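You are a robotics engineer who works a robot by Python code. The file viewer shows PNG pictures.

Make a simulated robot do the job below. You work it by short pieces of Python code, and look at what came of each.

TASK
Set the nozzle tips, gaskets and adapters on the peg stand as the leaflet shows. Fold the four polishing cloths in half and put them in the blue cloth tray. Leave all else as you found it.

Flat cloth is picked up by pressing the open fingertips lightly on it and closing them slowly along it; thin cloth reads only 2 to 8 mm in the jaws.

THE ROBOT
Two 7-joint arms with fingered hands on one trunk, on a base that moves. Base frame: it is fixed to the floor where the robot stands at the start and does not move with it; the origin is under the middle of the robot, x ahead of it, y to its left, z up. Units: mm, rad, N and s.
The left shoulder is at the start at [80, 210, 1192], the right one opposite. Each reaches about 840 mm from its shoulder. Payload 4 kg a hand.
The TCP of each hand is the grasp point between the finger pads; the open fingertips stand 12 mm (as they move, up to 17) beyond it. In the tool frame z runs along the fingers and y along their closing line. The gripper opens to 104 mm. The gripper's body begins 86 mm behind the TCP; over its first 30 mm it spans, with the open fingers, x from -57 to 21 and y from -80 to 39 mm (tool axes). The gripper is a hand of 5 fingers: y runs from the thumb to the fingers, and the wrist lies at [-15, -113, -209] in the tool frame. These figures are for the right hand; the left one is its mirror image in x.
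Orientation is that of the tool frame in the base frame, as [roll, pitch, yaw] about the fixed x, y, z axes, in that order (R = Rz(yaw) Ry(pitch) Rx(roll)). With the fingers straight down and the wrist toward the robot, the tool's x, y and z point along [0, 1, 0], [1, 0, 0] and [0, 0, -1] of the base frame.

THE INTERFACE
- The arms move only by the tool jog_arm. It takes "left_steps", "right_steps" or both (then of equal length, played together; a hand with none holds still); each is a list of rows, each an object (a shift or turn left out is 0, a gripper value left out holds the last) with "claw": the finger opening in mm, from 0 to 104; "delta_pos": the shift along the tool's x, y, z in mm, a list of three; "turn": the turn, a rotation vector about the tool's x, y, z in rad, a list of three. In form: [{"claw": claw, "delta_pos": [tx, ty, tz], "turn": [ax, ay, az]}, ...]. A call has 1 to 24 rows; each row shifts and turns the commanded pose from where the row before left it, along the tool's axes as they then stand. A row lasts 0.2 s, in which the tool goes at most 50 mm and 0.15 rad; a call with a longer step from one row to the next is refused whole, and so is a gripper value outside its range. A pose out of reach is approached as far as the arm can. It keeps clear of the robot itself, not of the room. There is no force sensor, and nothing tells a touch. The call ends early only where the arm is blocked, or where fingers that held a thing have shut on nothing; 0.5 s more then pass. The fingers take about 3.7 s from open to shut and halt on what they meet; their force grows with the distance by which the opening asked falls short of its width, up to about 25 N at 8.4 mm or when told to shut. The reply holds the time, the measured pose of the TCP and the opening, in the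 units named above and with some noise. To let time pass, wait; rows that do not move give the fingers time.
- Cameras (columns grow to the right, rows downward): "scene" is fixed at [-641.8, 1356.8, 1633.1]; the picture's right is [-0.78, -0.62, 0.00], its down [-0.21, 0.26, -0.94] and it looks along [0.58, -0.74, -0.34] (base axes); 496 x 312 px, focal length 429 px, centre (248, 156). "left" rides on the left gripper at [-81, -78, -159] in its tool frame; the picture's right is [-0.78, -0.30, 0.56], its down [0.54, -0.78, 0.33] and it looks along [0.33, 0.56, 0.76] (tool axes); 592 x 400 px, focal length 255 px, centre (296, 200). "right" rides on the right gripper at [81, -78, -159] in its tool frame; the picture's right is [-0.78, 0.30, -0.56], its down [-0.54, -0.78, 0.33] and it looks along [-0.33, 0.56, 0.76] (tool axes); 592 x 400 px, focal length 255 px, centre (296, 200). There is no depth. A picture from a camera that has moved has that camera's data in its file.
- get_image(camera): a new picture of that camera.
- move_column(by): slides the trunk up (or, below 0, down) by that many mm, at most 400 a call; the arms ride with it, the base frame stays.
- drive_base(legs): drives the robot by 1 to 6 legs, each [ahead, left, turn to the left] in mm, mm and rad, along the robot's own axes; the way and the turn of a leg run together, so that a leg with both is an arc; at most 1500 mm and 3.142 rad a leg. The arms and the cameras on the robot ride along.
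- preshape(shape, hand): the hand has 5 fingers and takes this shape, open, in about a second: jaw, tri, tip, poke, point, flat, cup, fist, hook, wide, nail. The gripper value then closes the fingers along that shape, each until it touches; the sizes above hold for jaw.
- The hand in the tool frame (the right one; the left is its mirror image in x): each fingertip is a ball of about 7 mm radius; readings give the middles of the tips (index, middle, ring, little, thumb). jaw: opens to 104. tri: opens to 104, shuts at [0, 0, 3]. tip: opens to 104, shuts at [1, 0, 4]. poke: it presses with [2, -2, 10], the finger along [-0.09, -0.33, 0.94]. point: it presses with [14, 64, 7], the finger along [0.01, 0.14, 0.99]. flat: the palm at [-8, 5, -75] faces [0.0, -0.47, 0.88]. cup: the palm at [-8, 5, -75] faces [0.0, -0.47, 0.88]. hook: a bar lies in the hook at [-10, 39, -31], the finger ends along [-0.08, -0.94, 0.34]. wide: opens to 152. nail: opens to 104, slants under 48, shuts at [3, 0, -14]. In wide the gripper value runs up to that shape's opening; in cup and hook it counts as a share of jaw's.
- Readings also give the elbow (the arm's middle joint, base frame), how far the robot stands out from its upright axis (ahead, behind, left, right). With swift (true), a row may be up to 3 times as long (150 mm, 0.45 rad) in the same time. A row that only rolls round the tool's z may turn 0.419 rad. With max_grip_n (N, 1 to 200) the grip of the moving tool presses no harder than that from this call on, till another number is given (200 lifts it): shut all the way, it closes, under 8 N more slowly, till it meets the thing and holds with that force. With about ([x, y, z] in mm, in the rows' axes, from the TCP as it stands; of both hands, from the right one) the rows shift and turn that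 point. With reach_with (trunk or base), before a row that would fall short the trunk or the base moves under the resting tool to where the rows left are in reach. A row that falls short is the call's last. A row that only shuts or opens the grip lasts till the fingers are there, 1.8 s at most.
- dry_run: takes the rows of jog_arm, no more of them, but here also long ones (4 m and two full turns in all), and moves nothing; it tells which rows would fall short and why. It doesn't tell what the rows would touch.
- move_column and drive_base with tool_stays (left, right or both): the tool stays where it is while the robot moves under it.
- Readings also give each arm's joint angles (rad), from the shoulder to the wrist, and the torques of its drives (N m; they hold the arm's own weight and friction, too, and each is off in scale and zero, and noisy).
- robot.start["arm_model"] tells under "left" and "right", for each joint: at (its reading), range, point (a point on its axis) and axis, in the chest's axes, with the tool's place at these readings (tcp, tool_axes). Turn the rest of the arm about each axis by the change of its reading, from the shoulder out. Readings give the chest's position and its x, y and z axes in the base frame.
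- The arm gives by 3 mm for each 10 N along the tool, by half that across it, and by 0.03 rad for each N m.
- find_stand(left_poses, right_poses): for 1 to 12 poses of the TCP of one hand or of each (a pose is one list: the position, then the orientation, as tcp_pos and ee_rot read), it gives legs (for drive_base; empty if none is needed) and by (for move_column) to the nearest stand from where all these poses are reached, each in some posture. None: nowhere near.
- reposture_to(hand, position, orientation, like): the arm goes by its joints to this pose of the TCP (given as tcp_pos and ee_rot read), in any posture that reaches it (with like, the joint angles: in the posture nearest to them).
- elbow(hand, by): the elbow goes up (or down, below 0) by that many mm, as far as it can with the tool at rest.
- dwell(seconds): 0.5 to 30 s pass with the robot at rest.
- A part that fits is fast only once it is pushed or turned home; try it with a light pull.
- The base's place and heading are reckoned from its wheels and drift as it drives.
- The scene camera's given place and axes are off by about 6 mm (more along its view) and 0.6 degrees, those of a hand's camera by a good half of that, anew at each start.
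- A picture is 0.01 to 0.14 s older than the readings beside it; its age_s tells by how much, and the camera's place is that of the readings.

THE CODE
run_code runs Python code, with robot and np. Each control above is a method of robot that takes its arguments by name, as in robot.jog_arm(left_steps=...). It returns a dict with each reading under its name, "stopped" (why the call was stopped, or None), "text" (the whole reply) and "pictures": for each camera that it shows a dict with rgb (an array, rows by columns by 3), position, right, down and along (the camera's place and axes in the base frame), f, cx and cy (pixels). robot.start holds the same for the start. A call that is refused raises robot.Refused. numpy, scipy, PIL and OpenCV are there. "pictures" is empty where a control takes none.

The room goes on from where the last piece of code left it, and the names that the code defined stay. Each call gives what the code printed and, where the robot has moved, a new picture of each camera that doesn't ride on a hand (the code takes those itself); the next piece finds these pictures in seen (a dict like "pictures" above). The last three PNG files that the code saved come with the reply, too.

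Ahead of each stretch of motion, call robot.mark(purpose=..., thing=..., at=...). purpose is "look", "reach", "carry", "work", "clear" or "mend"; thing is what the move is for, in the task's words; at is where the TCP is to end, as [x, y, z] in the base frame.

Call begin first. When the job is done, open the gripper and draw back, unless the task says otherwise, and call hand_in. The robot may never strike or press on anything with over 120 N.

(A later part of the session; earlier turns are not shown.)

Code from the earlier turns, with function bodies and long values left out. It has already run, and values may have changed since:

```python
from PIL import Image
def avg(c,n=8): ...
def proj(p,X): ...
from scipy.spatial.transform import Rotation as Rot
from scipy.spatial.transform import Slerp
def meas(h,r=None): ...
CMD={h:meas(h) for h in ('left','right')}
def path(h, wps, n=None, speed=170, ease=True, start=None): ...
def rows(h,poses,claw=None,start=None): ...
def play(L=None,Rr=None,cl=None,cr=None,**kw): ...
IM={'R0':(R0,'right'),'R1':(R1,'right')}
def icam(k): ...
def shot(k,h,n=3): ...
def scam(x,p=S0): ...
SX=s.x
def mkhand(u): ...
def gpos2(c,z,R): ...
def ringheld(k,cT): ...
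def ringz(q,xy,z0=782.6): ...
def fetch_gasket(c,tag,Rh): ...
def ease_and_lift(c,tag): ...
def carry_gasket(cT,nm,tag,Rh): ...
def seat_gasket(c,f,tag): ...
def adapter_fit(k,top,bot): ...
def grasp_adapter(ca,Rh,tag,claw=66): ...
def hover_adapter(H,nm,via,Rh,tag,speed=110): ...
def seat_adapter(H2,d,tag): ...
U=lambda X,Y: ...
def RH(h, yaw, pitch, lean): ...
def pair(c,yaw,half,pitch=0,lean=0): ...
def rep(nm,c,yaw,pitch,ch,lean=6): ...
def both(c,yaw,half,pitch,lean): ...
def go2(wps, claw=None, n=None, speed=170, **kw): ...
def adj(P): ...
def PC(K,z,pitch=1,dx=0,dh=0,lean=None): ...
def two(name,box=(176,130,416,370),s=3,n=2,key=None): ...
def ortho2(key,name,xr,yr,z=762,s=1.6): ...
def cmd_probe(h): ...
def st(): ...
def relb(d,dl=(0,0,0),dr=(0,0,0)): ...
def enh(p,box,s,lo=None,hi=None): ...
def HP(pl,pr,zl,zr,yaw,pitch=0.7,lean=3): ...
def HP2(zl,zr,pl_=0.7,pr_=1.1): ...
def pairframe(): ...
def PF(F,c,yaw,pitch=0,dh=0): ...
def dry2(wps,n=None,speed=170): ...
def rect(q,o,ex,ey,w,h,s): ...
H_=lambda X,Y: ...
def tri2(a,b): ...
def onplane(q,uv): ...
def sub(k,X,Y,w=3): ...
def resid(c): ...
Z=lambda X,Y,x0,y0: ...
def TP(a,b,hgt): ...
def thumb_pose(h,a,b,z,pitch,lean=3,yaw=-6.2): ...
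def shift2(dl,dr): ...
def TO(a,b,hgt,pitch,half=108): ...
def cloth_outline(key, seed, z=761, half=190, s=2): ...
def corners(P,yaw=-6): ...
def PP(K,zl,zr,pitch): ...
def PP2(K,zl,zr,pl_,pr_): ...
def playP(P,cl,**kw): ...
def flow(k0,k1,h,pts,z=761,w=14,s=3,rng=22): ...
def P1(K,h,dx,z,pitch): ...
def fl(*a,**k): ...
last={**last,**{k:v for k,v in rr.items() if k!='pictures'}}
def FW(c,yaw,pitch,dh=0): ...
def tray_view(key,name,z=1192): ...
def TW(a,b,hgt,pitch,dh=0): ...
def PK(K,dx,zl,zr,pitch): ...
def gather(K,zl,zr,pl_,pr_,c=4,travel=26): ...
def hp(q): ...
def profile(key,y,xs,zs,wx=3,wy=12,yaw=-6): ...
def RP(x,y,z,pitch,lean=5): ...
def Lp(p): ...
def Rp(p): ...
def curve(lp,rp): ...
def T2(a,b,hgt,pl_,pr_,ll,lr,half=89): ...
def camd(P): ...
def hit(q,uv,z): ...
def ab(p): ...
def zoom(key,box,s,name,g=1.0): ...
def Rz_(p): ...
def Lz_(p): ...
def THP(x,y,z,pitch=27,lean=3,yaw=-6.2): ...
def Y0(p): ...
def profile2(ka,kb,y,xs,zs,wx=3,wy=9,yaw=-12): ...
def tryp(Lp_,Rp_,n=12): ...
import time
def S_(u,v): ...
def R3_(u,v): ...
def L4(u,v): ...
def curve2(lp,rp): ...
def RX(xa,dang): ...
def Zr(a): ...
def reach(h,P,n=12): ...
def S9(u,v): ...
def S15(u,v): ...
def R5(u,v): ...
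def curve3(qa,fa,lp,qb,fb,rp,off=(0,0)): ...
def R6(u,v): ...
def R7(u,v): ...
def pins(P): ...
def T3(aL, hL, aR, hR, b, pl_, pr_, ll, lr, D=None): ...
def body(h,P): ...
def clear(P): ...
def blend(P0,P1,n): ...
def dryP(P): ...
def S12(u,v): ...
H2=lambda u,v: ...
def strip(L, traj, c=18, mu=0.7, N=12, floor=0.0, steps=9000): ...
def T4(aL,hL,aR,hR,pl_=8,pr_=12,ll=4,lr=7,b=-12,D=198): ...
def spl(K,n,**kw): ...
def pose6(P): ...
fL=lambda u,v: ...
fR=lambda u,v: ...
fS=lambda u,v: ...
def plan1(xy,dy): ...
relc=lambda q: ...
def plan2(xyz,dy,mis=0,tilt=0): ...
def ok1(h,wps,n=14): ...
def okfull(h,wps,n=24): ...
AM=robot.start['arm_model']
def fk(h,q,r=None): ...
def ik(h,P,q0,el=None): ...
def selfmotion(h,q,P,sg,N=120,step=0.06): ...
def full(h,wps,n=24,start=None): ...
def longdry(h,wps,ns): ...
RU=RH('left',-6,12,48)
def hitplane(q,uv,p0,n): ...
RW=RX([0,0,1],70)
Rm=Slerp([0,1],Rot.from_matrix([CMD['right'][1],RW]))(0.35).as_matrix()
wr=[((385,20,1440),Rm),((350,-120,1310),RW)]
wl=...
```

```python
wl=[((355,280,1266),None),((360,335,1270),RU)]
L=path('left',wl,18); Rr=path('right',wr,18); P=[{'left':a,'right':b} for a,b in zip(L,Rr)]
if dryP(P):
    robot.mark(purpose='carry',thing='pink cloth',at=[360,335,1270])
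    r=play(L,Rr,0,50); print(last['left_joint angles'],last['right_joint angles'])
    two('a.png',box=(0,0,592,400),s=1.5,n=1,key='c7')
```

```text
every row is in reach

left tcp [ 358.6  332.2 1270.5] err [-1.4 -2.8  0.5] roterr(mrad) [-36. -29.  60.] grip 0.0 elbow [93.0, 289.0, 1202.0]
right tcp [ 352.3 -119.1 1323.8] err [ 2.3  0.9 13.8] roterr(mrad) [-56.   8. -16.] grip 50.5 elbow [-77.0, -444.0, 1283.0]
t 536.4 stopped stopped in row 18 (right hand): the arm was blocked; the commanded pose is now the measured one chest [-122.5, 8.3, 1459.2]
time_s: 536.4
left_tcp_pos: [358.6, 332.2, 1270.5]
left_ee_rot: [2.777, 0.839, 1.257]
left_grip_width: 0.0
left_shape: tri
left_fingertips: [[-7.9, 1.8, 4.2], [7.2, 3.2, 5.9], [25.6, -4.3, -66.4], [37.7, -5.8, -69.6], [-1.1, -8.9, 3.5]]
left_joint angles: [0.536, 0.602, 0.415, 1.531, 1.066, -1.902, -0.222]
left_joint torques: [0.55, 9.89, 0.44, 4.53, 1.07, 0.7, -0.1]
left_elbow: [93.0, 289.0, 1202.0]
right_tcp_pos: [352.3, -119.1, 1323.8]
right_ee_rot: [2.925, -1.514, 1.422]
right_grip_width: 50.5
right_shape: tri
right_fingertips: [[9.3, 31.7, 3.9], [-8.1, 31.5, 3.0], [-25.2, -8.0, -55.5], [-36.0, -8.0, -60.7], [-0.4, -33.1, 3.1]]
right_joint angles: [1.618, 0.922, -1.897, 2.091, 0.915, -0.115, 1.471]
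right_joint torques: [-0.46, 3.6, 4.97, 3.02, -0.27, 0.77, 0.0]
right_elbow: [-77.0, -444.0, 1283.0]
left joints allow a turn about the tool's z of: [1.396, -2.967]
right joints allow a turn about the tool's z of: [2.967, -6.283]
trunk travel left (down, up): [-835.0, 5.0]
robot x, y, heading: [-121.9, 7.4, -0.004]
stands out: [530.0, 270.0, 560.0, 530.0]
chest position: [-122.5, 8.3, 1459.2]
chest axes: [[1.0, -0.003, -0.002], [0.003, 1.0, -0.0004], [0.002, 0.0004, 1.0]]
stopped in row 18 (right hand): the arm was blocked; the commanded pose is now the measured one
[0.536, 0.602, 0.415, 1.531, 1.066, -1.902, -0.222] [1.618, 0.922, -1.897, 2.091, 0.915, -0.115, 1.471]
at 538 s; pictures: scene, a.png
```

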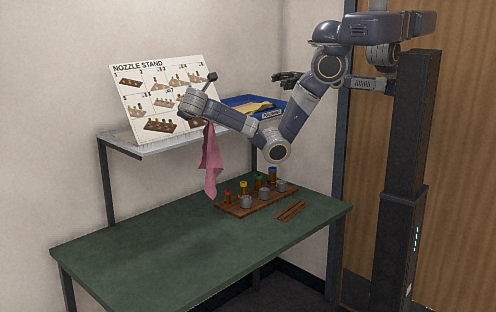

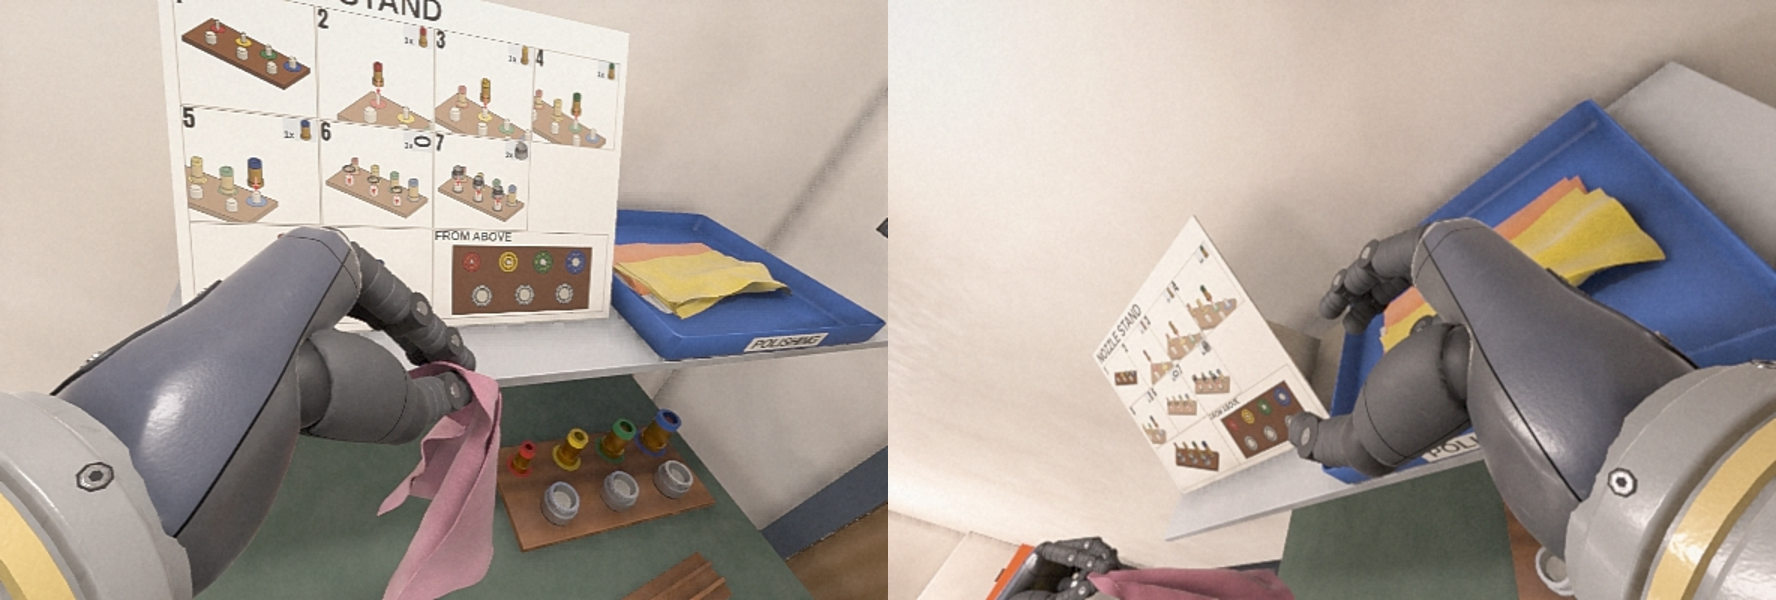

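```python
for h in ('left','right'):
    c=cmd_probe(h); print(h,c.round(1),(c-meas(h)[0]).round(1))
p=avg('scene',4); Image.fromarray(p['rgb']).resize((1488,936),Image.BICUBIC).save('b.png'); SC1=p
shot('c8l','left',2); zoom('c8l',(200,200,400,400),5,'a.png',0.8)
print(IM['c8l'][0]['position'],meas('left')[0]+meas('left')[1]@[-81,-78,-159], IM['c8l'][0]['along'], meas('left')[1]@[0.33,0.56,0.76])
```

```text
left [ 359.2  331.3 1270.6] [ 0.6 -0.9  0.1]
right [ 352.8 -119.3 1323.4] [ 0.5 -0.2 -0.4]
[ 246.2  405.6 1411.1] [ 246.38  406.15 1411.44] [ 0.7  -0.39 -0.59] [ 0.71 -0.4  -0.59]
at 540 s; pictures: scene, b.png, a.png
```

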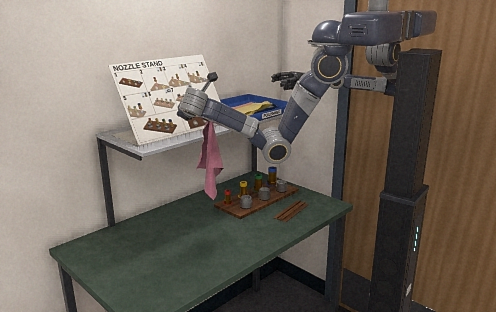

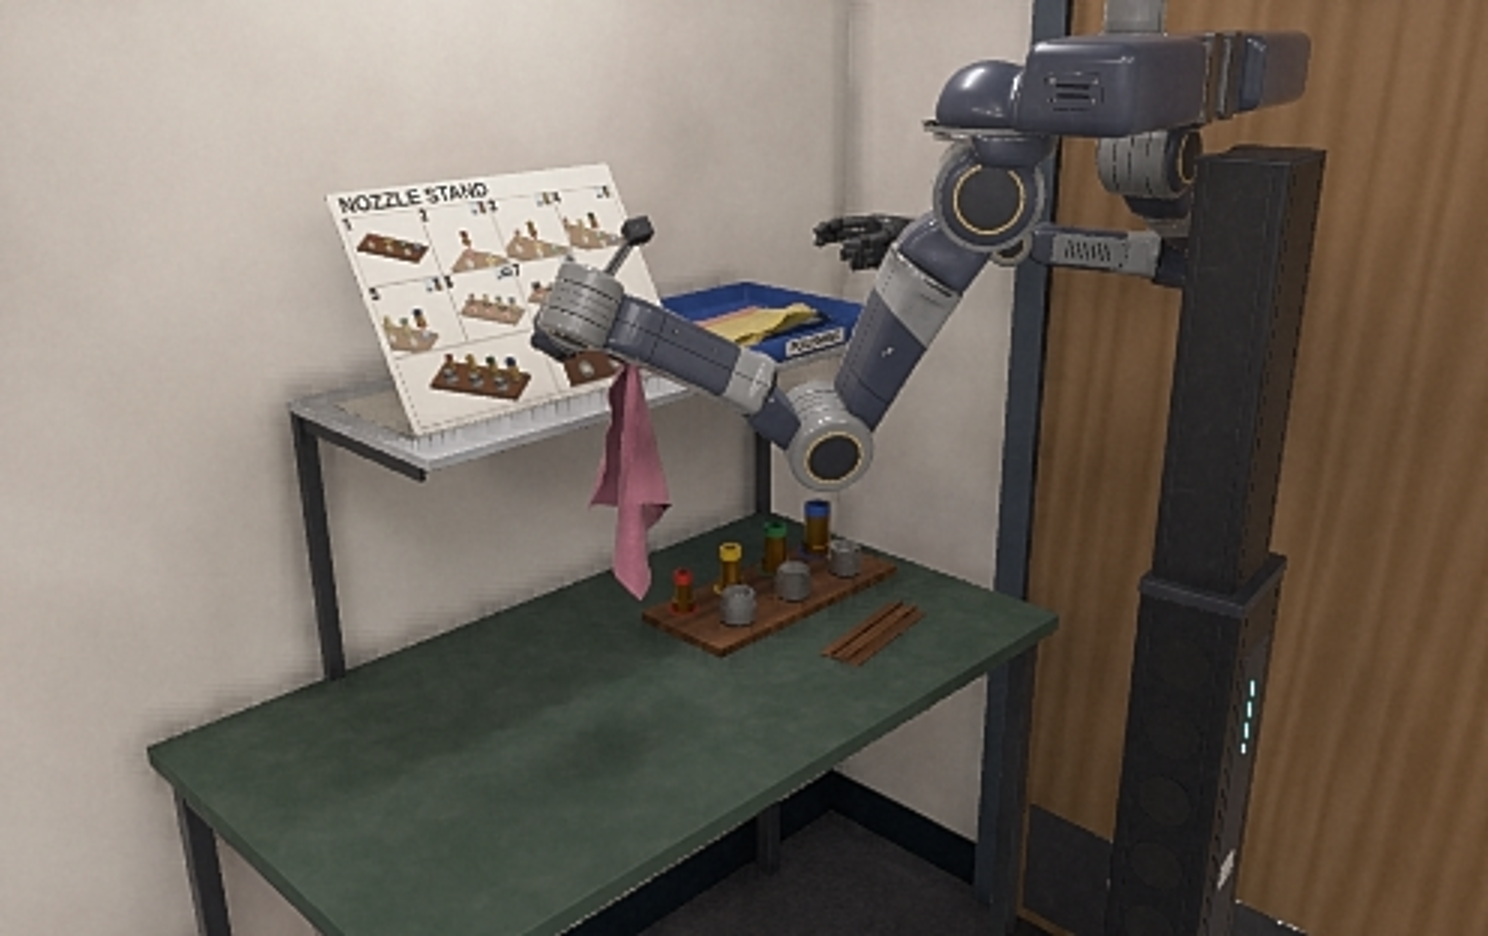

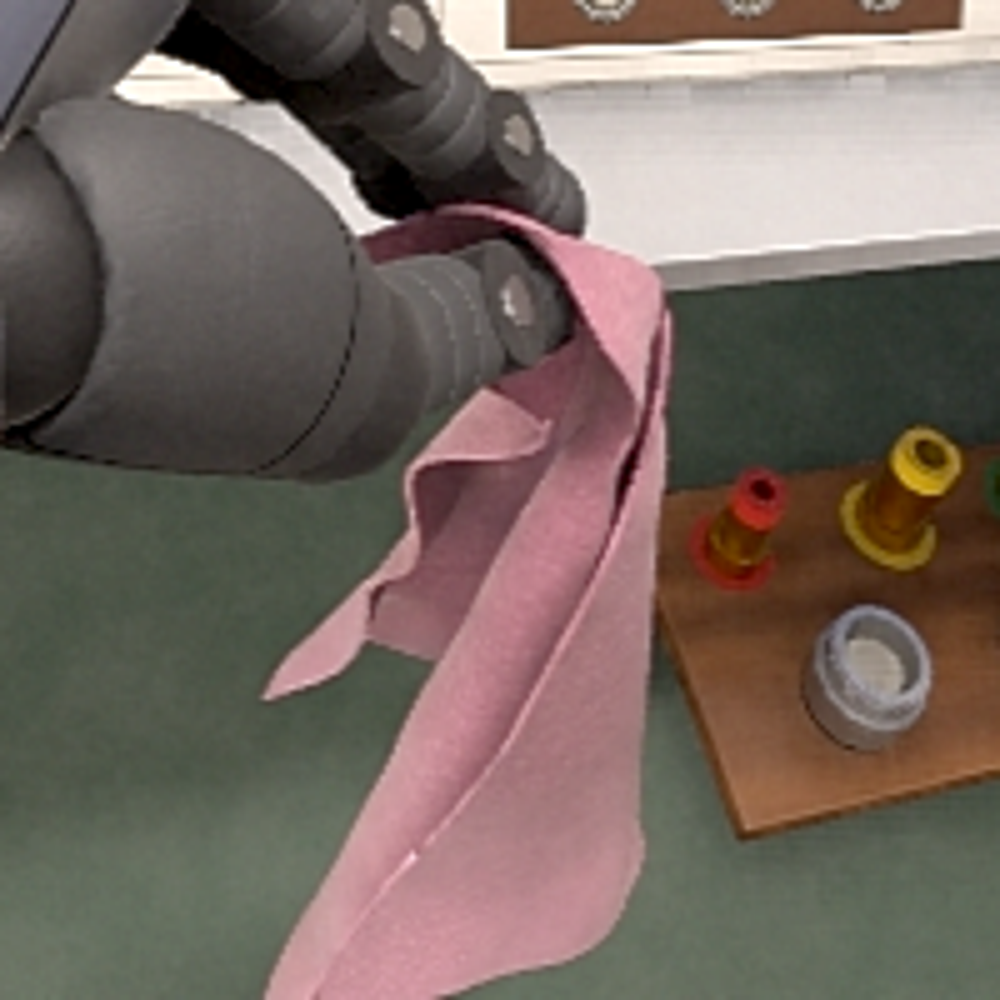

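```python
for h in ('left','right'): CMD[h]=(cmd_probe(h)+0.3,meas(h)[1])
sc=scam(SX,SC1)
for uv in [(1250,903),(1318,935),(975,885),(842,815),(1015,935)]: print(uv,hit(sc,(uv[0]/3-.5,uv[1]/3-.5),0).round(0))
p=avg('scene',8); SC1=p
a=p['rgb'][110:210,180:240].astype(float); Image.fromarray((255*np.clip((a-20)/200,0,1)**0.8).astype(np.uint8)).resize((600,1000),Image.BICUBIC).save('b.png')
shot('c8l','left',4); zoom('c8l',(230,230,370,400),6,'a.png',0.9)
shot('c8r','right',3); zoom('c8r',(60,330,330,400),5,'c.png',0.8)
```

```text
(1250, 903) [-141. -841.    0.]
(1318, 935) [-270. -826.    0.]
(975, 885) [ 301. -566.    0.]
(842, 815) [ 637. -599.    0.]
(1015, 935) [ 173. -483.    0.]
at 540 s; pictures: scene, b.png, a.png, c.png
```

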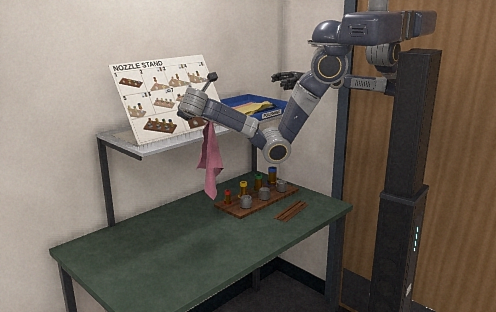

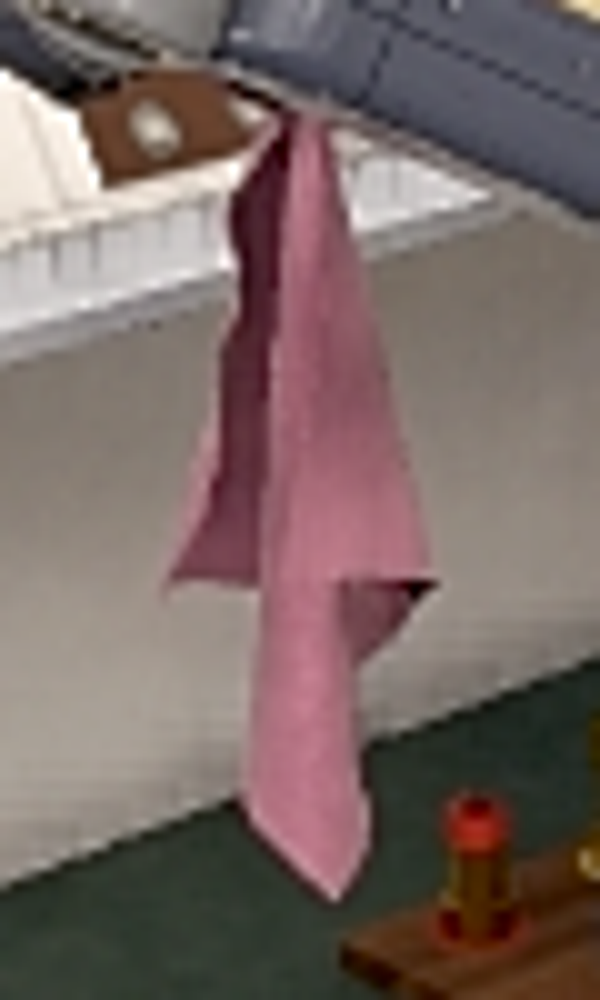

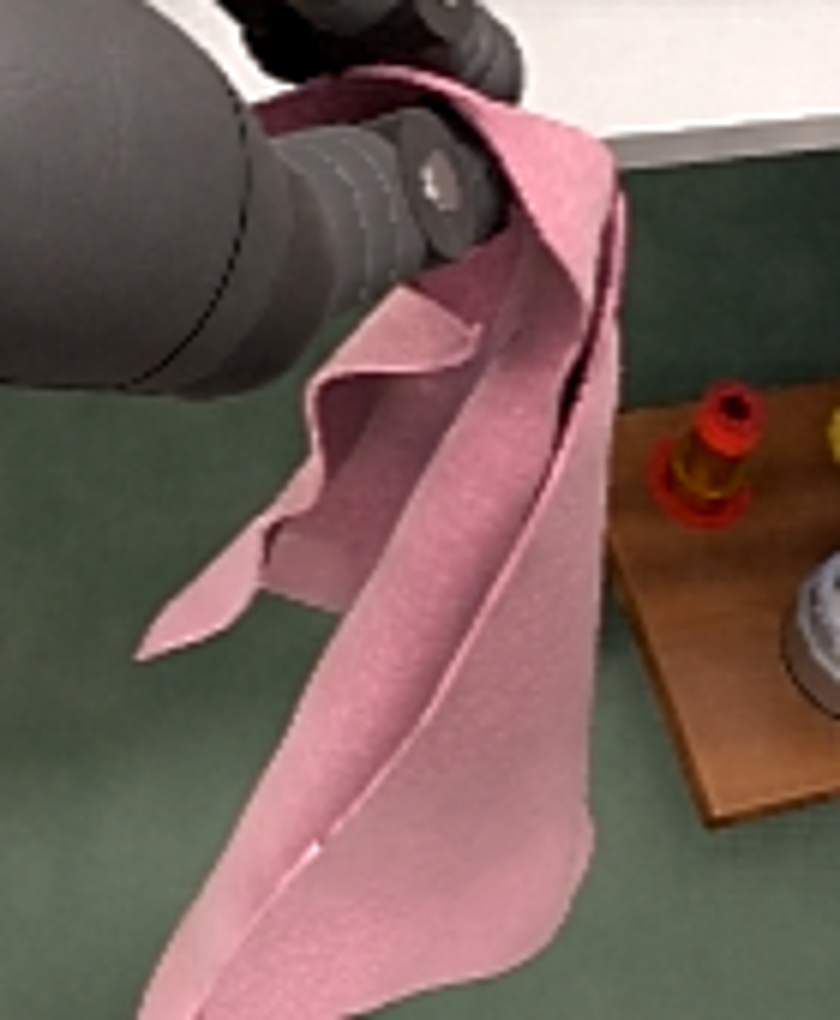

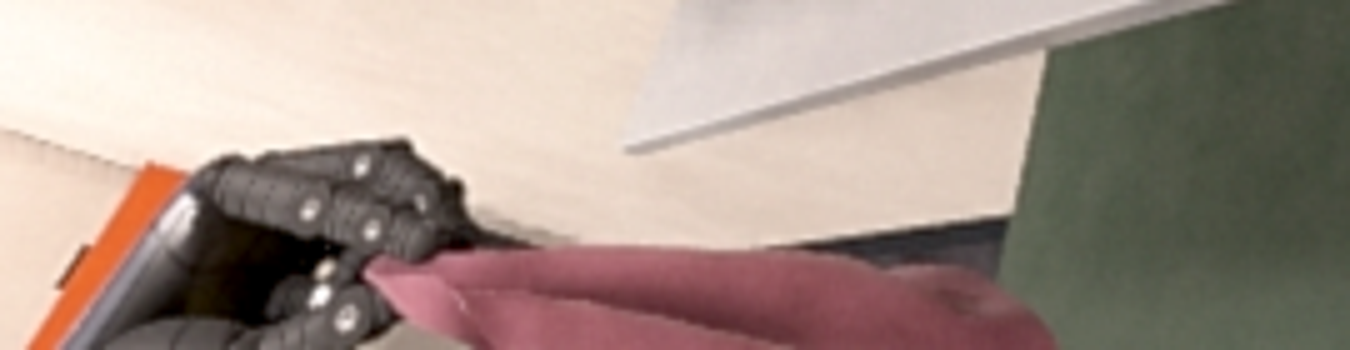

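```python
for end in [((405,50,1535),RH('left',55,10,5)),((420,40,1535),RH('left',55,10,10)),((405,50,1535),RH('left',55,5,0))]:
    wl=[((345,315,1400),RH('left',5,12,32)),((360,200,1510),RH('left',30,12,18)),end]
    L=path('left',wl,18)
    t=robot.dry_run(left_steps=rows('left',L))['text'].split('left fingertips')[0]; print(end[0],t, min(clear({'left':l,'right':CMD['right']})[0] for l in L))
```

```text
(405, 50, 1535) left hand would fall short: row 12, 13, 14, 15, 16, 17, 18 (row 12: the arm would meet the robot's body; short by 8.0 mm and 0.035 rad; another posture of the arm reaches the last pose; with reach_with the robot looks for a place from which the rows are in reach)
 248
(420, 40, 1535) left hand would fall short: row 12, 13, 14, 15, 16, 17, 18 (row 12: the arm would meet the robot's body; short by 11.0 mm and 0.035 rad; another posture of the arm reaches the last pose; with reach_with the robot looks for a place from which the rows are in reach)
 245
(405, 50, 1535) left hand would fall short: row 12, 13, 14, 15, 16, 17, 18 (row 12: the arm would meet the robot's body; short by 22.0 mm and 0.087 rad; another posture of the arm reaches the last pose; with reach_with the robot looks for a place from which the rows are in reach)
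 249
at 540 s; pictures: scene
```

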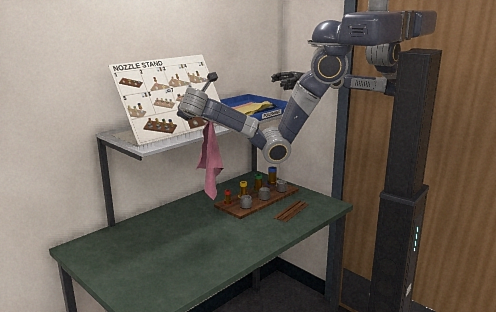

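```python
qL=np.array(last['left_joint angles'])
q1,e=ik('left',CMD['left'],qL)
for sg in (1,-1):
    o=selfmotion('left',q1,CMD['left'],sg); print(sg,len(o))
    for q,el in o[::6]+[o[-1]]: print('   ',q.round(2),el.round(0))
q=q1.copy()
wl=[((345,315,1400),RH('left',5,12,32)),((360,200,1510),RH('left',30,12,18)),((405,50,1535),RH('left',55,10,5))]
for P in path('left',wl,18):
    q,e=ik('left',P,q); print(P[0].round(0),q.round(2),round(e,1),fk('left',q)[2][3].round(0))
```

```text
1 64
    [ 0.56  0.6   0.37  1.52  1.08 -1.88 -0.21] [  95.  290. 1202.]
    [ 0.75  0.57  0.11  1.52  1.21 -1.79 -0.17] [  69.  311. 1197.]
    [ 0.93  0.58 -0.16  1.52  1.32 -1.69 -0.14] [  45.  334. 1197.]
    [ 1.12  0.61 -0.43  1.52  1.43 -1.58 -0.12] [  21.  358. 1201.]
    [ 1.29  0.67 -0.69  1.52  1.56 -1.47 -0.11] [  -3.  384. 1212.]
    [ 1.43  0.77 -0.93  1.52  1.7  -1.33 -0.12] [ -27.  413. 1231.]
    [ 1.53  0.9  -1.16  1.52  1.87 -1.18 -0.15] [ -49.  443. 1260.]
    [ 1.59  1.05 -1.36  1.52  2.07 -1.04 -0.22] [ -65.  471. 1299.]
    [ 1.61  1.2  -1.53  1.52  2.29 -0.91 -0.32] [ -73.  493. 1343.]
    [ 1.6   1.34 -1.68  1.52  2.53 -0.82 -0.46] [ -73.  508. 1387.]
    [ 1.58  1.47 -1.81  1.52  2.78 -0.76 -0.63] [ -67.  516. 1428.]
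    [ 1.56  1.53 -1.88  1.52  2.91 -0.74 -0.71] [ -62.  517. 1447.]
-1 9
    [ 0.5   0.61  0.46  1.52  1.04 -1.91 -0.23] [  95.  290. 1202.]
    [ 0.34  0.68  0.71  1.52  0.89 -2.01 -0.3 ] [ 122.  268. 1213.]
    [ 0.3   0.71  0.79  1.52  0.84 -2.04 -0.33] [ 131.  261. 1219.]
[ 358.  331. 1282.] [ 0.53  0.62  0.41  1.56  1.05 -1.91 -0.19] 0.0 [  97.  291. 1205.]
[ 354.  330. 1306.] [ 0.53  0.66  0.39  1.64  1.02 -1.94 -0.11] 0.0 [ 105.  297. 1211.]
[ 350.  327. 1337.] [ 0.53  0.72  0.36  1.74  0.96 -1.98 -0.01] 0.0 [ 119.  305. 1222.]
[ 347.  323. 1367.] [ 0.57  0.79  0.27  1.81  0.94 -2.01  0.1 ] 0.0 [ 128.  321. 1235.]
[ 345.  317. 1393.] [ 0.64  0.87  0.13  1.86  0.94 -2.01  0.22] 0.0 [ 131.  344. 1251.]
[ 345.  309. 1416.] [ 0.69  0.95  0.01  1.91  0.92 -2.01  0.36] 0.0 [ 136.  364. 1269.]
[ 347.  295. 1439.] [ 0.72  1.05 -0.13  1.95  0.9  -2.01  0.54] 0.0 [ 142.  385. 1293.]
[ 349.  275. 1461.] [ 0.76  1.18 -0.28  1.97  0.9  -2.01  0.75] 0.0 [ 149.  406. 1327.]
[ 352.  253. 1481.] [ 0.78  1.34 -0.43  1.97  0.92 -2.01  0.96] 0.0 [ 156.  424. 1373.]
[ 355.  229. 1497.] [ 0.77  1.51 -0.57  1.95  0.96 -2.01  1.17] 0.0 [ 163.  433. 1425.]
[ 359.  205. 1508.] [ 0.75  1.69 -0.71  1.9   1.02 -2.01  1.36] 0.0 [ 167.  430. 1479.]
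[ 363.  183. 1515.] [ 0.7   1.85 -0.84  1.82  1.09 -2.01  1.52] 0.0 [ 171.  416. 1528.]
[ 369.  159. 1521.] [ 0.62  1.99 -0.98  1.72  1.17 -2.01  1.64] 0.0 [ 174.  391. 1572.]
[ 377.  134. 1527.] [ 0.5   2.12 -1.13  1.59  1.24 -2.01  1.73] 0.0 [ 176.  358. 1608.]
[ 385.  107. 1531.] [ 0.37  2.16 -1.25  1.46  1.26 -2.01  1.77] 9.4 [ 185.  326. 1622.]
[ 395.   80. 1534.] [ 0.23  2.16 -1.35  1.32  1.25 -2.01  1.79] 23.4 [ 196.  293. 1623.]
[ 402.   59. 1535.] [ 0.11  2.16 -1.44  1.19  1.24 -2.01  1.79] 31.3 [ 203.  263. 1625.]
[ 405.   50. 1535.] [ 0.04  2.16 -1.5   1.12  1.24 -2.01  1.78] 34.1 [ 204.  248. 1626.]
at 540 s; pictures: none, as the robot has not moved
```

```python
for z,yaw,pit,ln,xy in [(1535,55,25,5,(405,50)),(1535,55,32,0,(405,50)),(1535,40,25,5,(405,50)),(1510,55,20,5,(405,50)),(1480,55,15,0,(330,50)),(1450,55,12,0,(320,50)),(1420,55,12,0,(320,80)),(1535,55,20,20,(405,50))]:
    end=((xy[0],xy[1],z),RH('left',yaw,pit,ln))
    wl=[((345,315,1400 if z>1460 else 1350),RH('left',5,pit*.8,32)),((min(360,xy[0]+10),200,z-25),RH('left',30,pit,18)),end]
    L=path('left',wl,18)
    t=robot.dry_run(left_steps=rows('left',L))['text'].split('left fingertips')[0]; print(z,yaw,pit,ln,t[:170].strip())
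```

```text
1535 55 25 5 left hand would fall short: row 12, 13, 14, 15, 16, 17, 18 (row 12: the arm would meet the robot's body; short by 4.0 mm and 0.017 rad; another posture of the arm reaches
1535 55 32 0 left hand would fall short: row 12, 13, 14, 15, 16, 17, 18 (row 12: the arm would meet the robot's body; short by 12.0 mm and 0.052 rad; another posture of the arm reache
1535 40 25 5 left hand would fall short: row 13, 14, 15, 16, 17, 18 (row 13: the arm would meet the robot's body; short by 8.0 mm and 0.017 rad; another posture of the arm reaches the
1510 55 20 5 left hand would fall short: row 13, 14, 15, 16, 17, 18 (row 13: the arm would meet the robot's body; short by 20.0 mm and 0.07 rad; another posture of the arm reaches the
1480 55 15 0 left hand would fall short: row 12, 13, 14, 15, 16, 17, 18 (row 12: the arm would meet the robot's body; short by 6.0 mm and 0.017 rad; another posture of the arm reaches
1450 55 12 0 left hand would fall short: row 13, 14, 15, 16, 17, 18 (row 13: the arm would meet the robot's body; short by 22.0 mm and 0.087 rad; another posture of the arm reaches th
1420 55 12 0 left hand would fall short: row 13, 14, 15, 16, 17, 18 (row 13: the arm would meet the robot's body; short by 5.0 mm and 0.017 rad; another posture of the arm reaches the
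1535 55 20 20 left hand would fall short: row 13, 14, 15, 16, 17, 18 (row 13: the arm would meet the robot's body; short by 12.0 mm and 0.035 rad; another posture of the arm reaches th
at 540 s; pictures: scene
```

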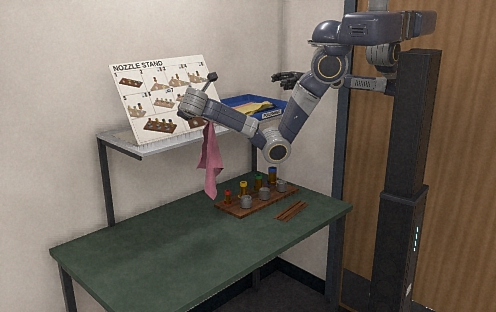

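```python
for z,yaw,pit,ln,xy in [(1535,0,20,5,(405,50)),(1535,15,20,5,(405,50)),(1535,25,20,5,(405,50)),(1535,15,12,10,(405,50)),(1535,15,20,0,(405,0))]:
    end=((xy[0],xy[1],z),RH('left',yaw,pit,ln))
    wl=[((345,315,1400),RH('left',-5,pit*.8,32)),((min(360,xy[0]+10),200,z-25),RH('left',yaw*.3,pit,18)),end]
    L=path('left',wl,18)
    t=robot.dry_run(left_steps=rows('left',L))['text'].split('left fingertips')[0]; print(z,yaw,pit,ln,t[:170].strip())
P=(np.array([405,50,1535.]),RH('left',55,20,5))
rng=np.random.default_rng(0); rg=np.array(AM['left']['range']); S=[]
for k in range(40):
    q,e=ik('left',P,rng.uniform(rg[:,0],rg[:,1]))
    q,e=ik('left',P,q)
    if e<1: S.append(q)
for q in sorted(S,key=lambda q:(np.sign(q[5]),q[2])): print(q.round(2),fk('left',q)[2][3].round(0))
```

```text
1535 0 20 5 every row is in reach
1535 15 20 5 every row is in reach
1535 25 20 5 left hand would fall short: row 17, 18 (row 17: the arm would meet the robot's body; short by 8.0 mm and 0.017 rad; another posture of the arm reaches the last pose; with
1535 15 12 10 every row is in reach
1535 15 20 0 every row is in reach
[-0.81  1.52  0.13  1.09 -1.42 -2.01  0.7 ] [ 158.   -2. 1424.]
[-0.81  1.52  0.13  1.09 -1.42 -2.01  0.7 ] [ 158.   -2. 1424.]
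[-0.81  1.52  0.13  1.09 -1.42 -2.01  0.7 ] [ 158.   -2. 1424.]
[-0.81  1.52  0.13  1.09 -1.42 -2.01  0.7 ] [ 158.   -2. 1424.]
[-1.01  1.58  0.47  1.09 -1.76 -1.8   0.71] [ 107.  -42. 1445.]
[-1.07  1.62  0.59  1.09 -1.88 -1.73  0.73] [  89.  -52. 1457.]
[-1.12  1.65  0.69  1.09 -1.98 -1.67  0.75] [  74.  -59. 1469.]
[-1.14  1.67  0.73  1.09 -2.01 -1.65  0.76] [  68.  -61. 1474.]
[-1.24  1.78  0.95  1.09 -2.26 -1.53  0.84] [  36.  -68. 1510.]
[-1.26  1.81  1.02  1.09 -2.33 -1.5   0.86] [  28.  -68. 1521.]
[-1.29  1.87  1.11  1.09 -2.43 -1.45  0.91] [  17.  -66. 1538.]
[-1.35  2.02  1.36  1.09 -2.72 -1.37  1.05] [  -5.  -52. 1586.]
[-0.81  1.52  0.13  1.09  1.72  2.01 -2.44] [ 159.   -2. 1424.]
[-0.81  1.52  0.13  1.09  1.72  2.01 -2.44] [ 159.   -2. 1424.]
[-0.92  1.54  0.31  1.09  1.54  1.9  -2.44] [ 132.  -25. 1432.]
[-1.13  1.66  0.7   1.09  1.15  1.67 -2.39] [  72.  -60. 1471.]
[-1.28  1.85  1.08  1.09  0.75  1.47 -2.25] [  21.  -67. 1533.]
[-1.31  1.89  1.15  1.09  0.66  1.44 -2.21] [  12.  -64. 1547.]
[-1.37  2.16  1.58  1.09  0.16  1.33 -1.96] [ -14.  -31. 1625.]
at 540 s; pictures: scene
```

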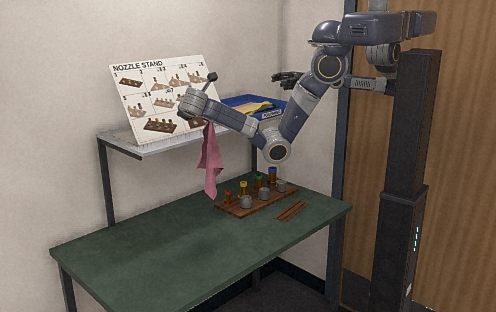

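```python
end=((400,40,1540),RH('left',12,15,5))
wl=[((345,315,1400),RH('left',-5,12,32)),((360,200,1515),RH('left',4,15,18)),end]
L=path('left',wl,17)
t=robot.dry_run(left_steps=rows('left',L))['text'].split('left fingertips')[0]; print(t)
if 'every row' in t:
    robot.mark(purpose='carry',thing='pink cloth',at=[400,40,1540])
    r=play(L,None,0,None); print(last['left_joint angles'])
    time.sleep(2)
    two('a.png',box=(0,0,592,400),s=1.5,n=1,key='c9')
    p=avg('scene',3); SC2=p; Image.fromarray(p['rgb']).crop((190,0,310,130)).resize((960,1040),Image.BICUBIC).save('b.png')
```

```text
every row is in reach

left tcp [ 400.1   39.2 1539.8] err [ 0.1 -0.8 -0.2] roterr(mrad) [-1.  5.  4.] grip 0.0 elbow [226.0, 297.0, 1563.0]
t 544.4 stopped None chest [-121.3, 8.5, 1460.0]
[0.229, 1.955, -1.011, 1.489, 0.972, -1.925, 1.25]
at 549 s; pictures: scene, a.png, b.png
```

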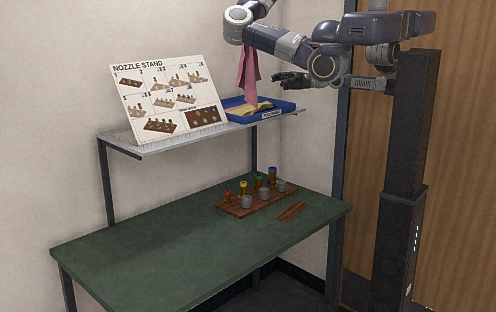

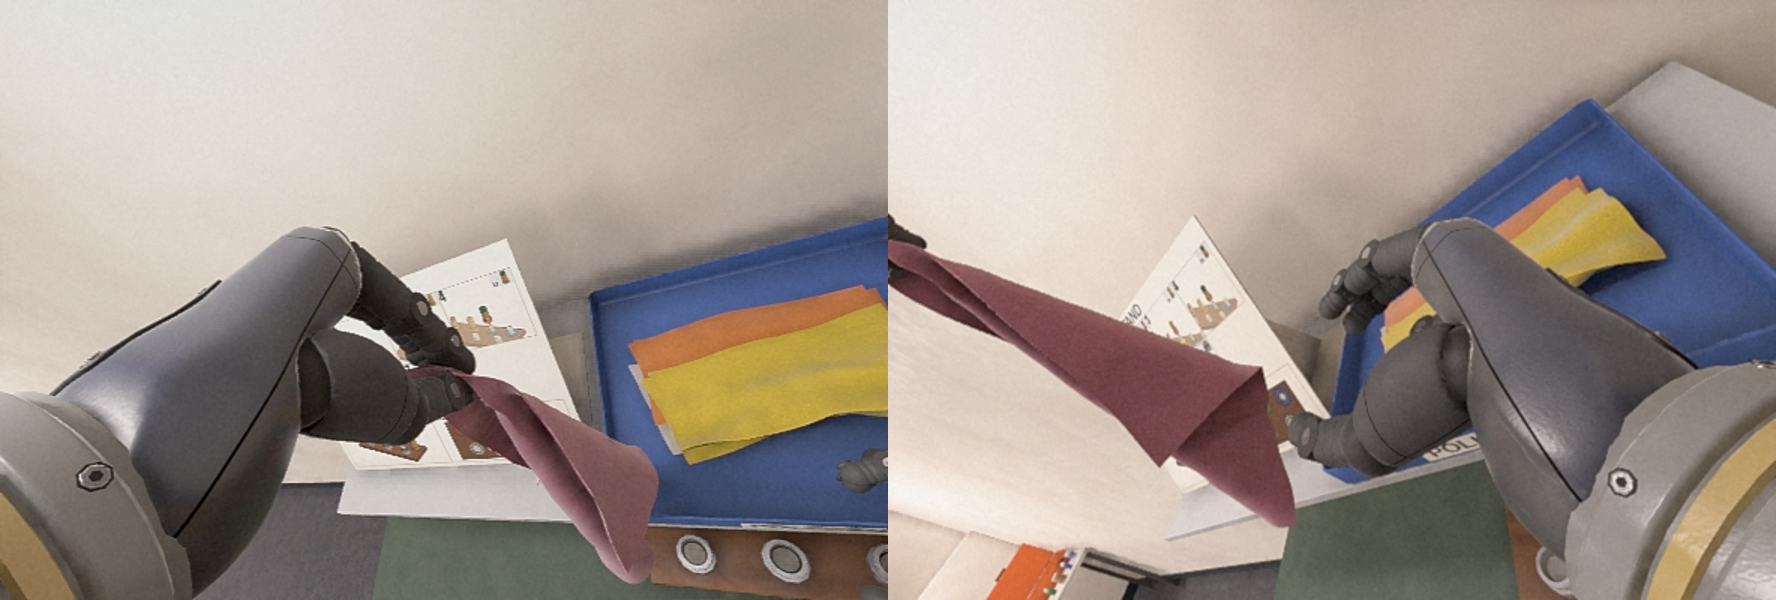

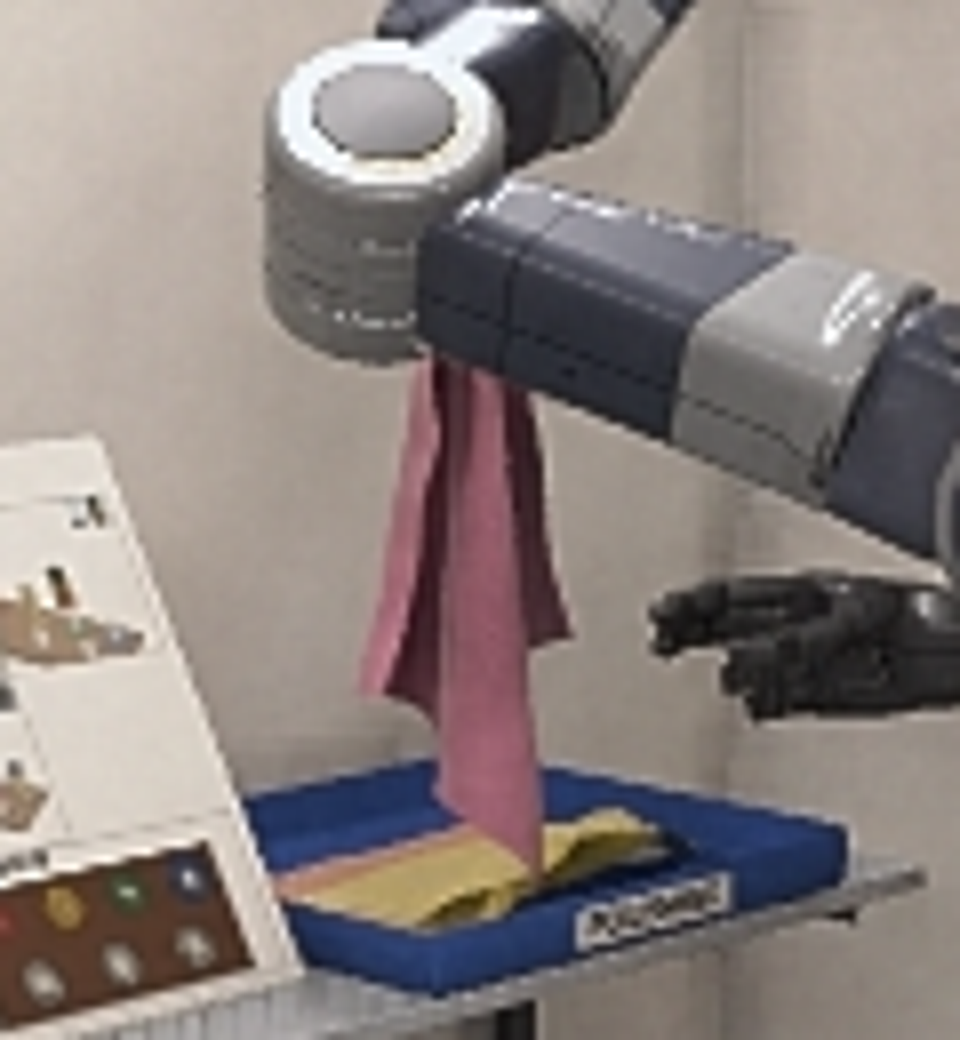

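```python
shot('d0l','left',3); shot('d0r','right',3); SC2=avg('scene',5)
zoom('d0l',(290,230,460,400),6,'a.png',0.9); zoom('d0r',(120,200,300,370),6,'b.png',0.7)
Image.fromarray(SC2['rgb']).crop((225,45,285,115)).resize((900,1050),Image.BICUBIC).save('c.png')
```

```text
at 549 s; pictures: a.png, b.png, c.png
```

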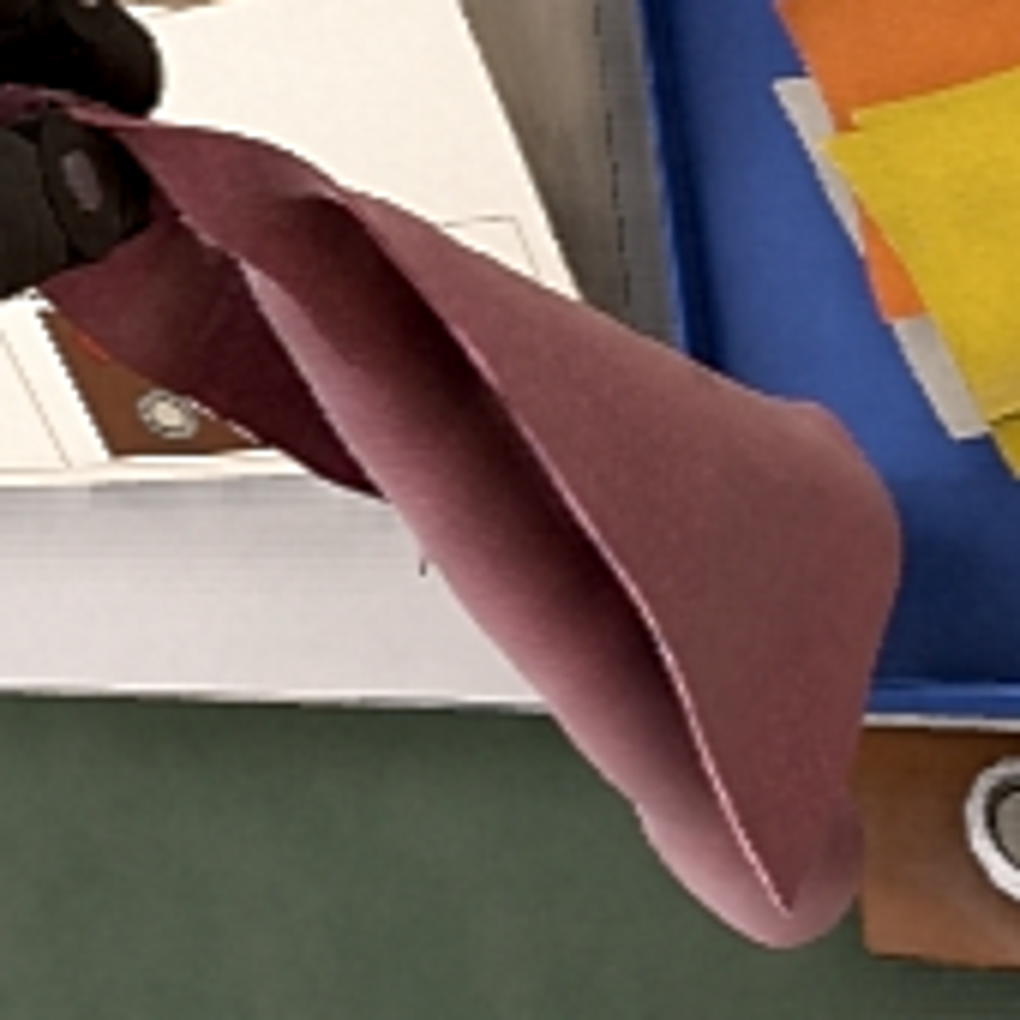

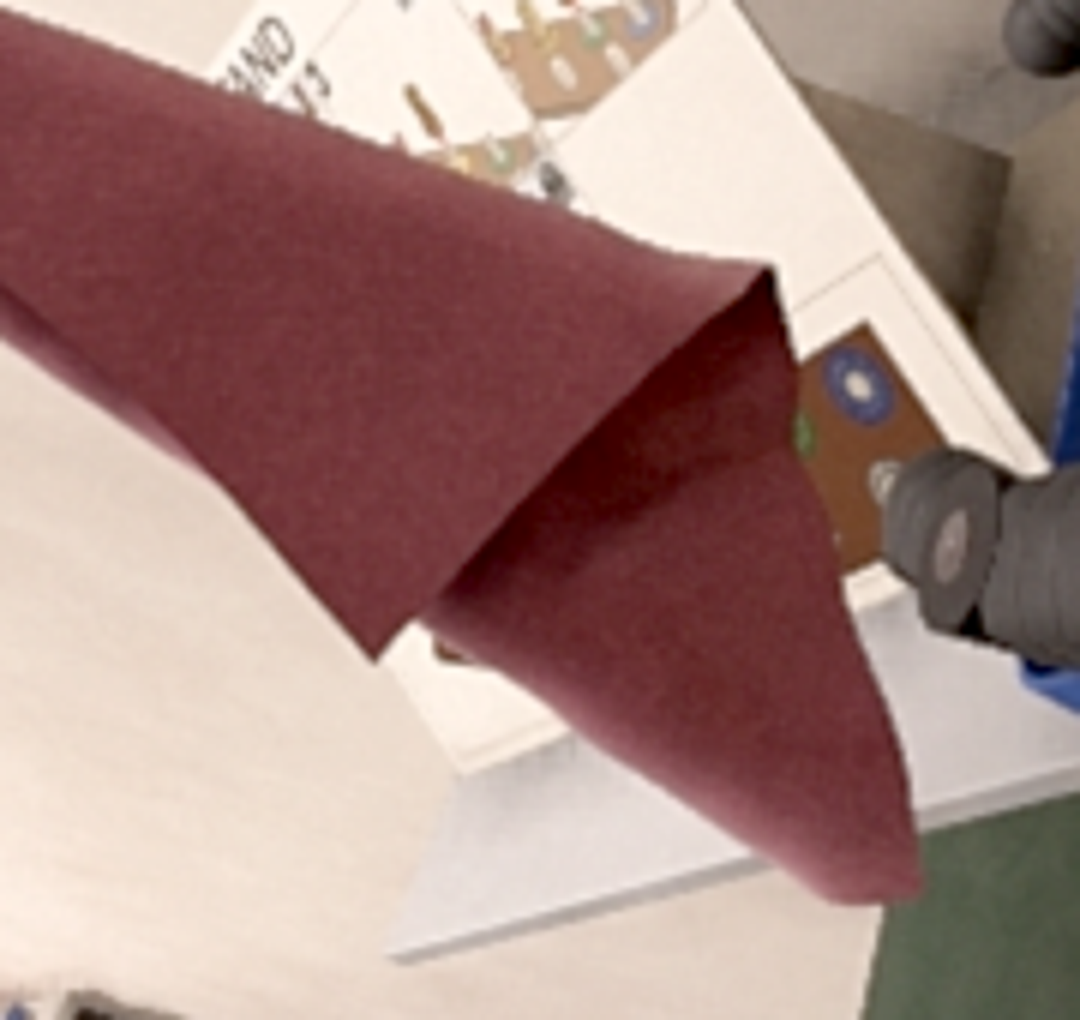

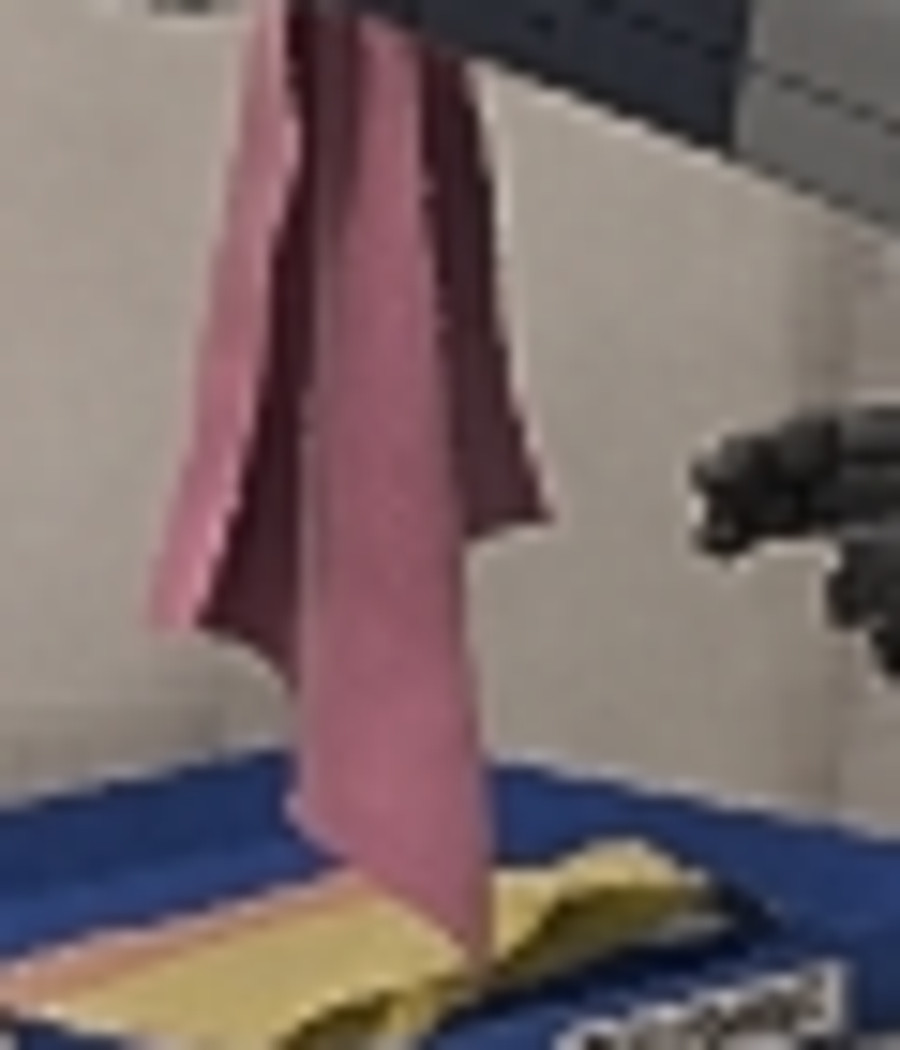

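```python
ql,qr,qs=icam('d0l'),icam('d0r'),scam(SX,SC2)
ZL=lambda u,v:(290+u/6-.5,230+v/6-.5); ZR=lambda u,v:(120+u/6-.5,200+v/6-.5); ZS=lambda u,v:(225+u/15-.5,45+v/15-.5)
NR,e=tri2((ql,ZL(787,915)),(qr,ZR(375,665))); print('NR',NR.round(1),e, proj(qs,NR[None]), ZS(555,520))
print(tri2((qs,ZS(555,520)),(qr,ZR(375,665))))
def curve_tri(qa,A,qb,B):
    # for each point of A, the nearest crossing with polyline B
    B=np.array(B,float); s=np.r_[0,np.cumsum(np.linalg.norm(np.diff(B,axis=0),axis=1))]; t=np.linspace(0,s[-1],200); Bd=np.c_[np.interp(t,s,B[:,0]),np.interp(t,s,B[:,1])]
    out=[]
    for a in A:
        best=min((tri2((qa,np.array(a)),(qb,b)) for b in Bd),key=lambda r:np.abs(r[1]).sum()); out.append(best[0]); print('  ',best[0].round(1),np.abs(best[1]).sum().round(1))
    return np.array(out)
print('upright edge')
E1=curve_tri(qr,[ZR(300,575),ZR(215,478),ZR(110,380),ZR(5,288)],ql,[ZL(787,915),ZL(720,800),ZL(680,690),ZL(640,605),ZL(560,485),ZL(455,330),ZL(350,210)])
print('lower edge')
E2=curve_tri(qr,[ZR(420,612),ZR(500,520),ZR(600,415),ZR(700,320),ZR(770,268)],ql,[ZL(787,915),ZL(830,850),ZL(855,780),ZL(870,680),ZL(895,600),ZL(902,530),ZL(870,465),ZL(815,402)])
print(tri2((qs,ZS(480,970)),(qr,ZR(922,890))))
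```

```text
NR [ 338.7   16.8 1345.1] [array([-0.,  0.]), array([ 0., -0.])] [[261.96  78.16]] (261.5, 79.16666666666666)
(array([ 339.49,   19.58, 1342.99]), [array([-0.1, -0.4]), array([1.1, 1.1])])
upright edge
   [ 346.8   17.2 1361.7] 0.1
   [ 354.4   16.  1380.5] 0.3
   [ 359.5   12.5 1401.5] 0.3
   [ 364.3   10.3 1421.2] 0.2
lower edge
   [ 345.5    9.8 1343.8] 0.0
   [ 359.6    0.2 1340.3] 0.0
   [ 379.5   -8.9 1333.6] 0.2
   [ 400.5  -17.7 1325. ] 0.2
   [ 427.3  -10.  1310.9] 0.0
(array([ 350.09,   34.79, 1223.23]), [array([0.3, 0.3]), array([-0.8, -1.1])])
at 549 s; pictures: none, as the robot has not moved
```

```python
def tr(h,wps,n=14):
    t=robot.dry_run(**{h+'_steps':rows(h,path(h,wps,n,ease=False))})['text']
    return 'ok' if 'every row is in reach' in t else t.split('(')[1][:48] if '(' in t else t[:60]
for pos in [(430,130,1540),(440,180,1540),(440,230,1540),(470,130,1540),(440,180,1500)]:
    for pit in (15,28):
        print(pos,pit,[(y,tr('left',[(pos,RH('left',y,pit,5))])[:22]) for y in (35,48,60,72)])
```

```text
(430, 130, 1540) 15 [(35, 'row 10: the arm would '), (48, 'row 5: the arm would m'), (60, 'row 4: the arm would m'), (72, 'row 3: the arm would m')]
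(430, 130, 1540) 28 [(35, 'row 11: the arm would '), (48, 'row 5: the arm would m'), (60, 'row 4: the arm would m'), (72, 'row 3: the arm would m')]
(440, 180, 1540) 15 [(35, 'row 14: the arm would '), (48, 'row 6: the arm would m'), (60, 'row 4: the arm would m'), (72, 'row 3: the arm would m')]
(440, 180, 1540) 28 [(35, 'ok'), (48, 'row 6: the arm would m'), (60, 'row 4: the arm would m'), (72, 'row 3: the arm would m')]
(440, 230, 1540) 15 [(35, 'ok'), (48, 'row 6: the arm would m'), (60, 'row 4: the arm would m'), (72, 'row 3: the arm would m')]
(440, 230, 1540) 28 [(35, 'ok'), (48, 'row 7: the arm would m'), (60, 'row 4: the arm would m'), (72, 'row 3: the arm would m')]
(470, 130, 1540) 15 [(35, 'ok'), (48, 'row 8: the arm would m'), (60, 'row 5: the arm would m'), (72, 'row 4: the arm would m')]
(470, 130, 1540) 28 [(35, 'ok'), (48, 'row 8: the arm would m'), (60, 'row 5: the arm would m'), (72, 'row 3: the arm would m')]
(440, 180, 1500) 15 [(35, 'ok'), (48, 'row 8: the arm would m'), (60, 'row 5: the arm would m'), (72, 'row 4: the arm would m')]
(440, 180, 1500) 28 [(35, 'ok'), (48, 'row 8: the arm would m'), (60, 'row 5: the arm would m'), (72, 'row 3: the arm would m')]
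at 549 s; pictures: scene
```

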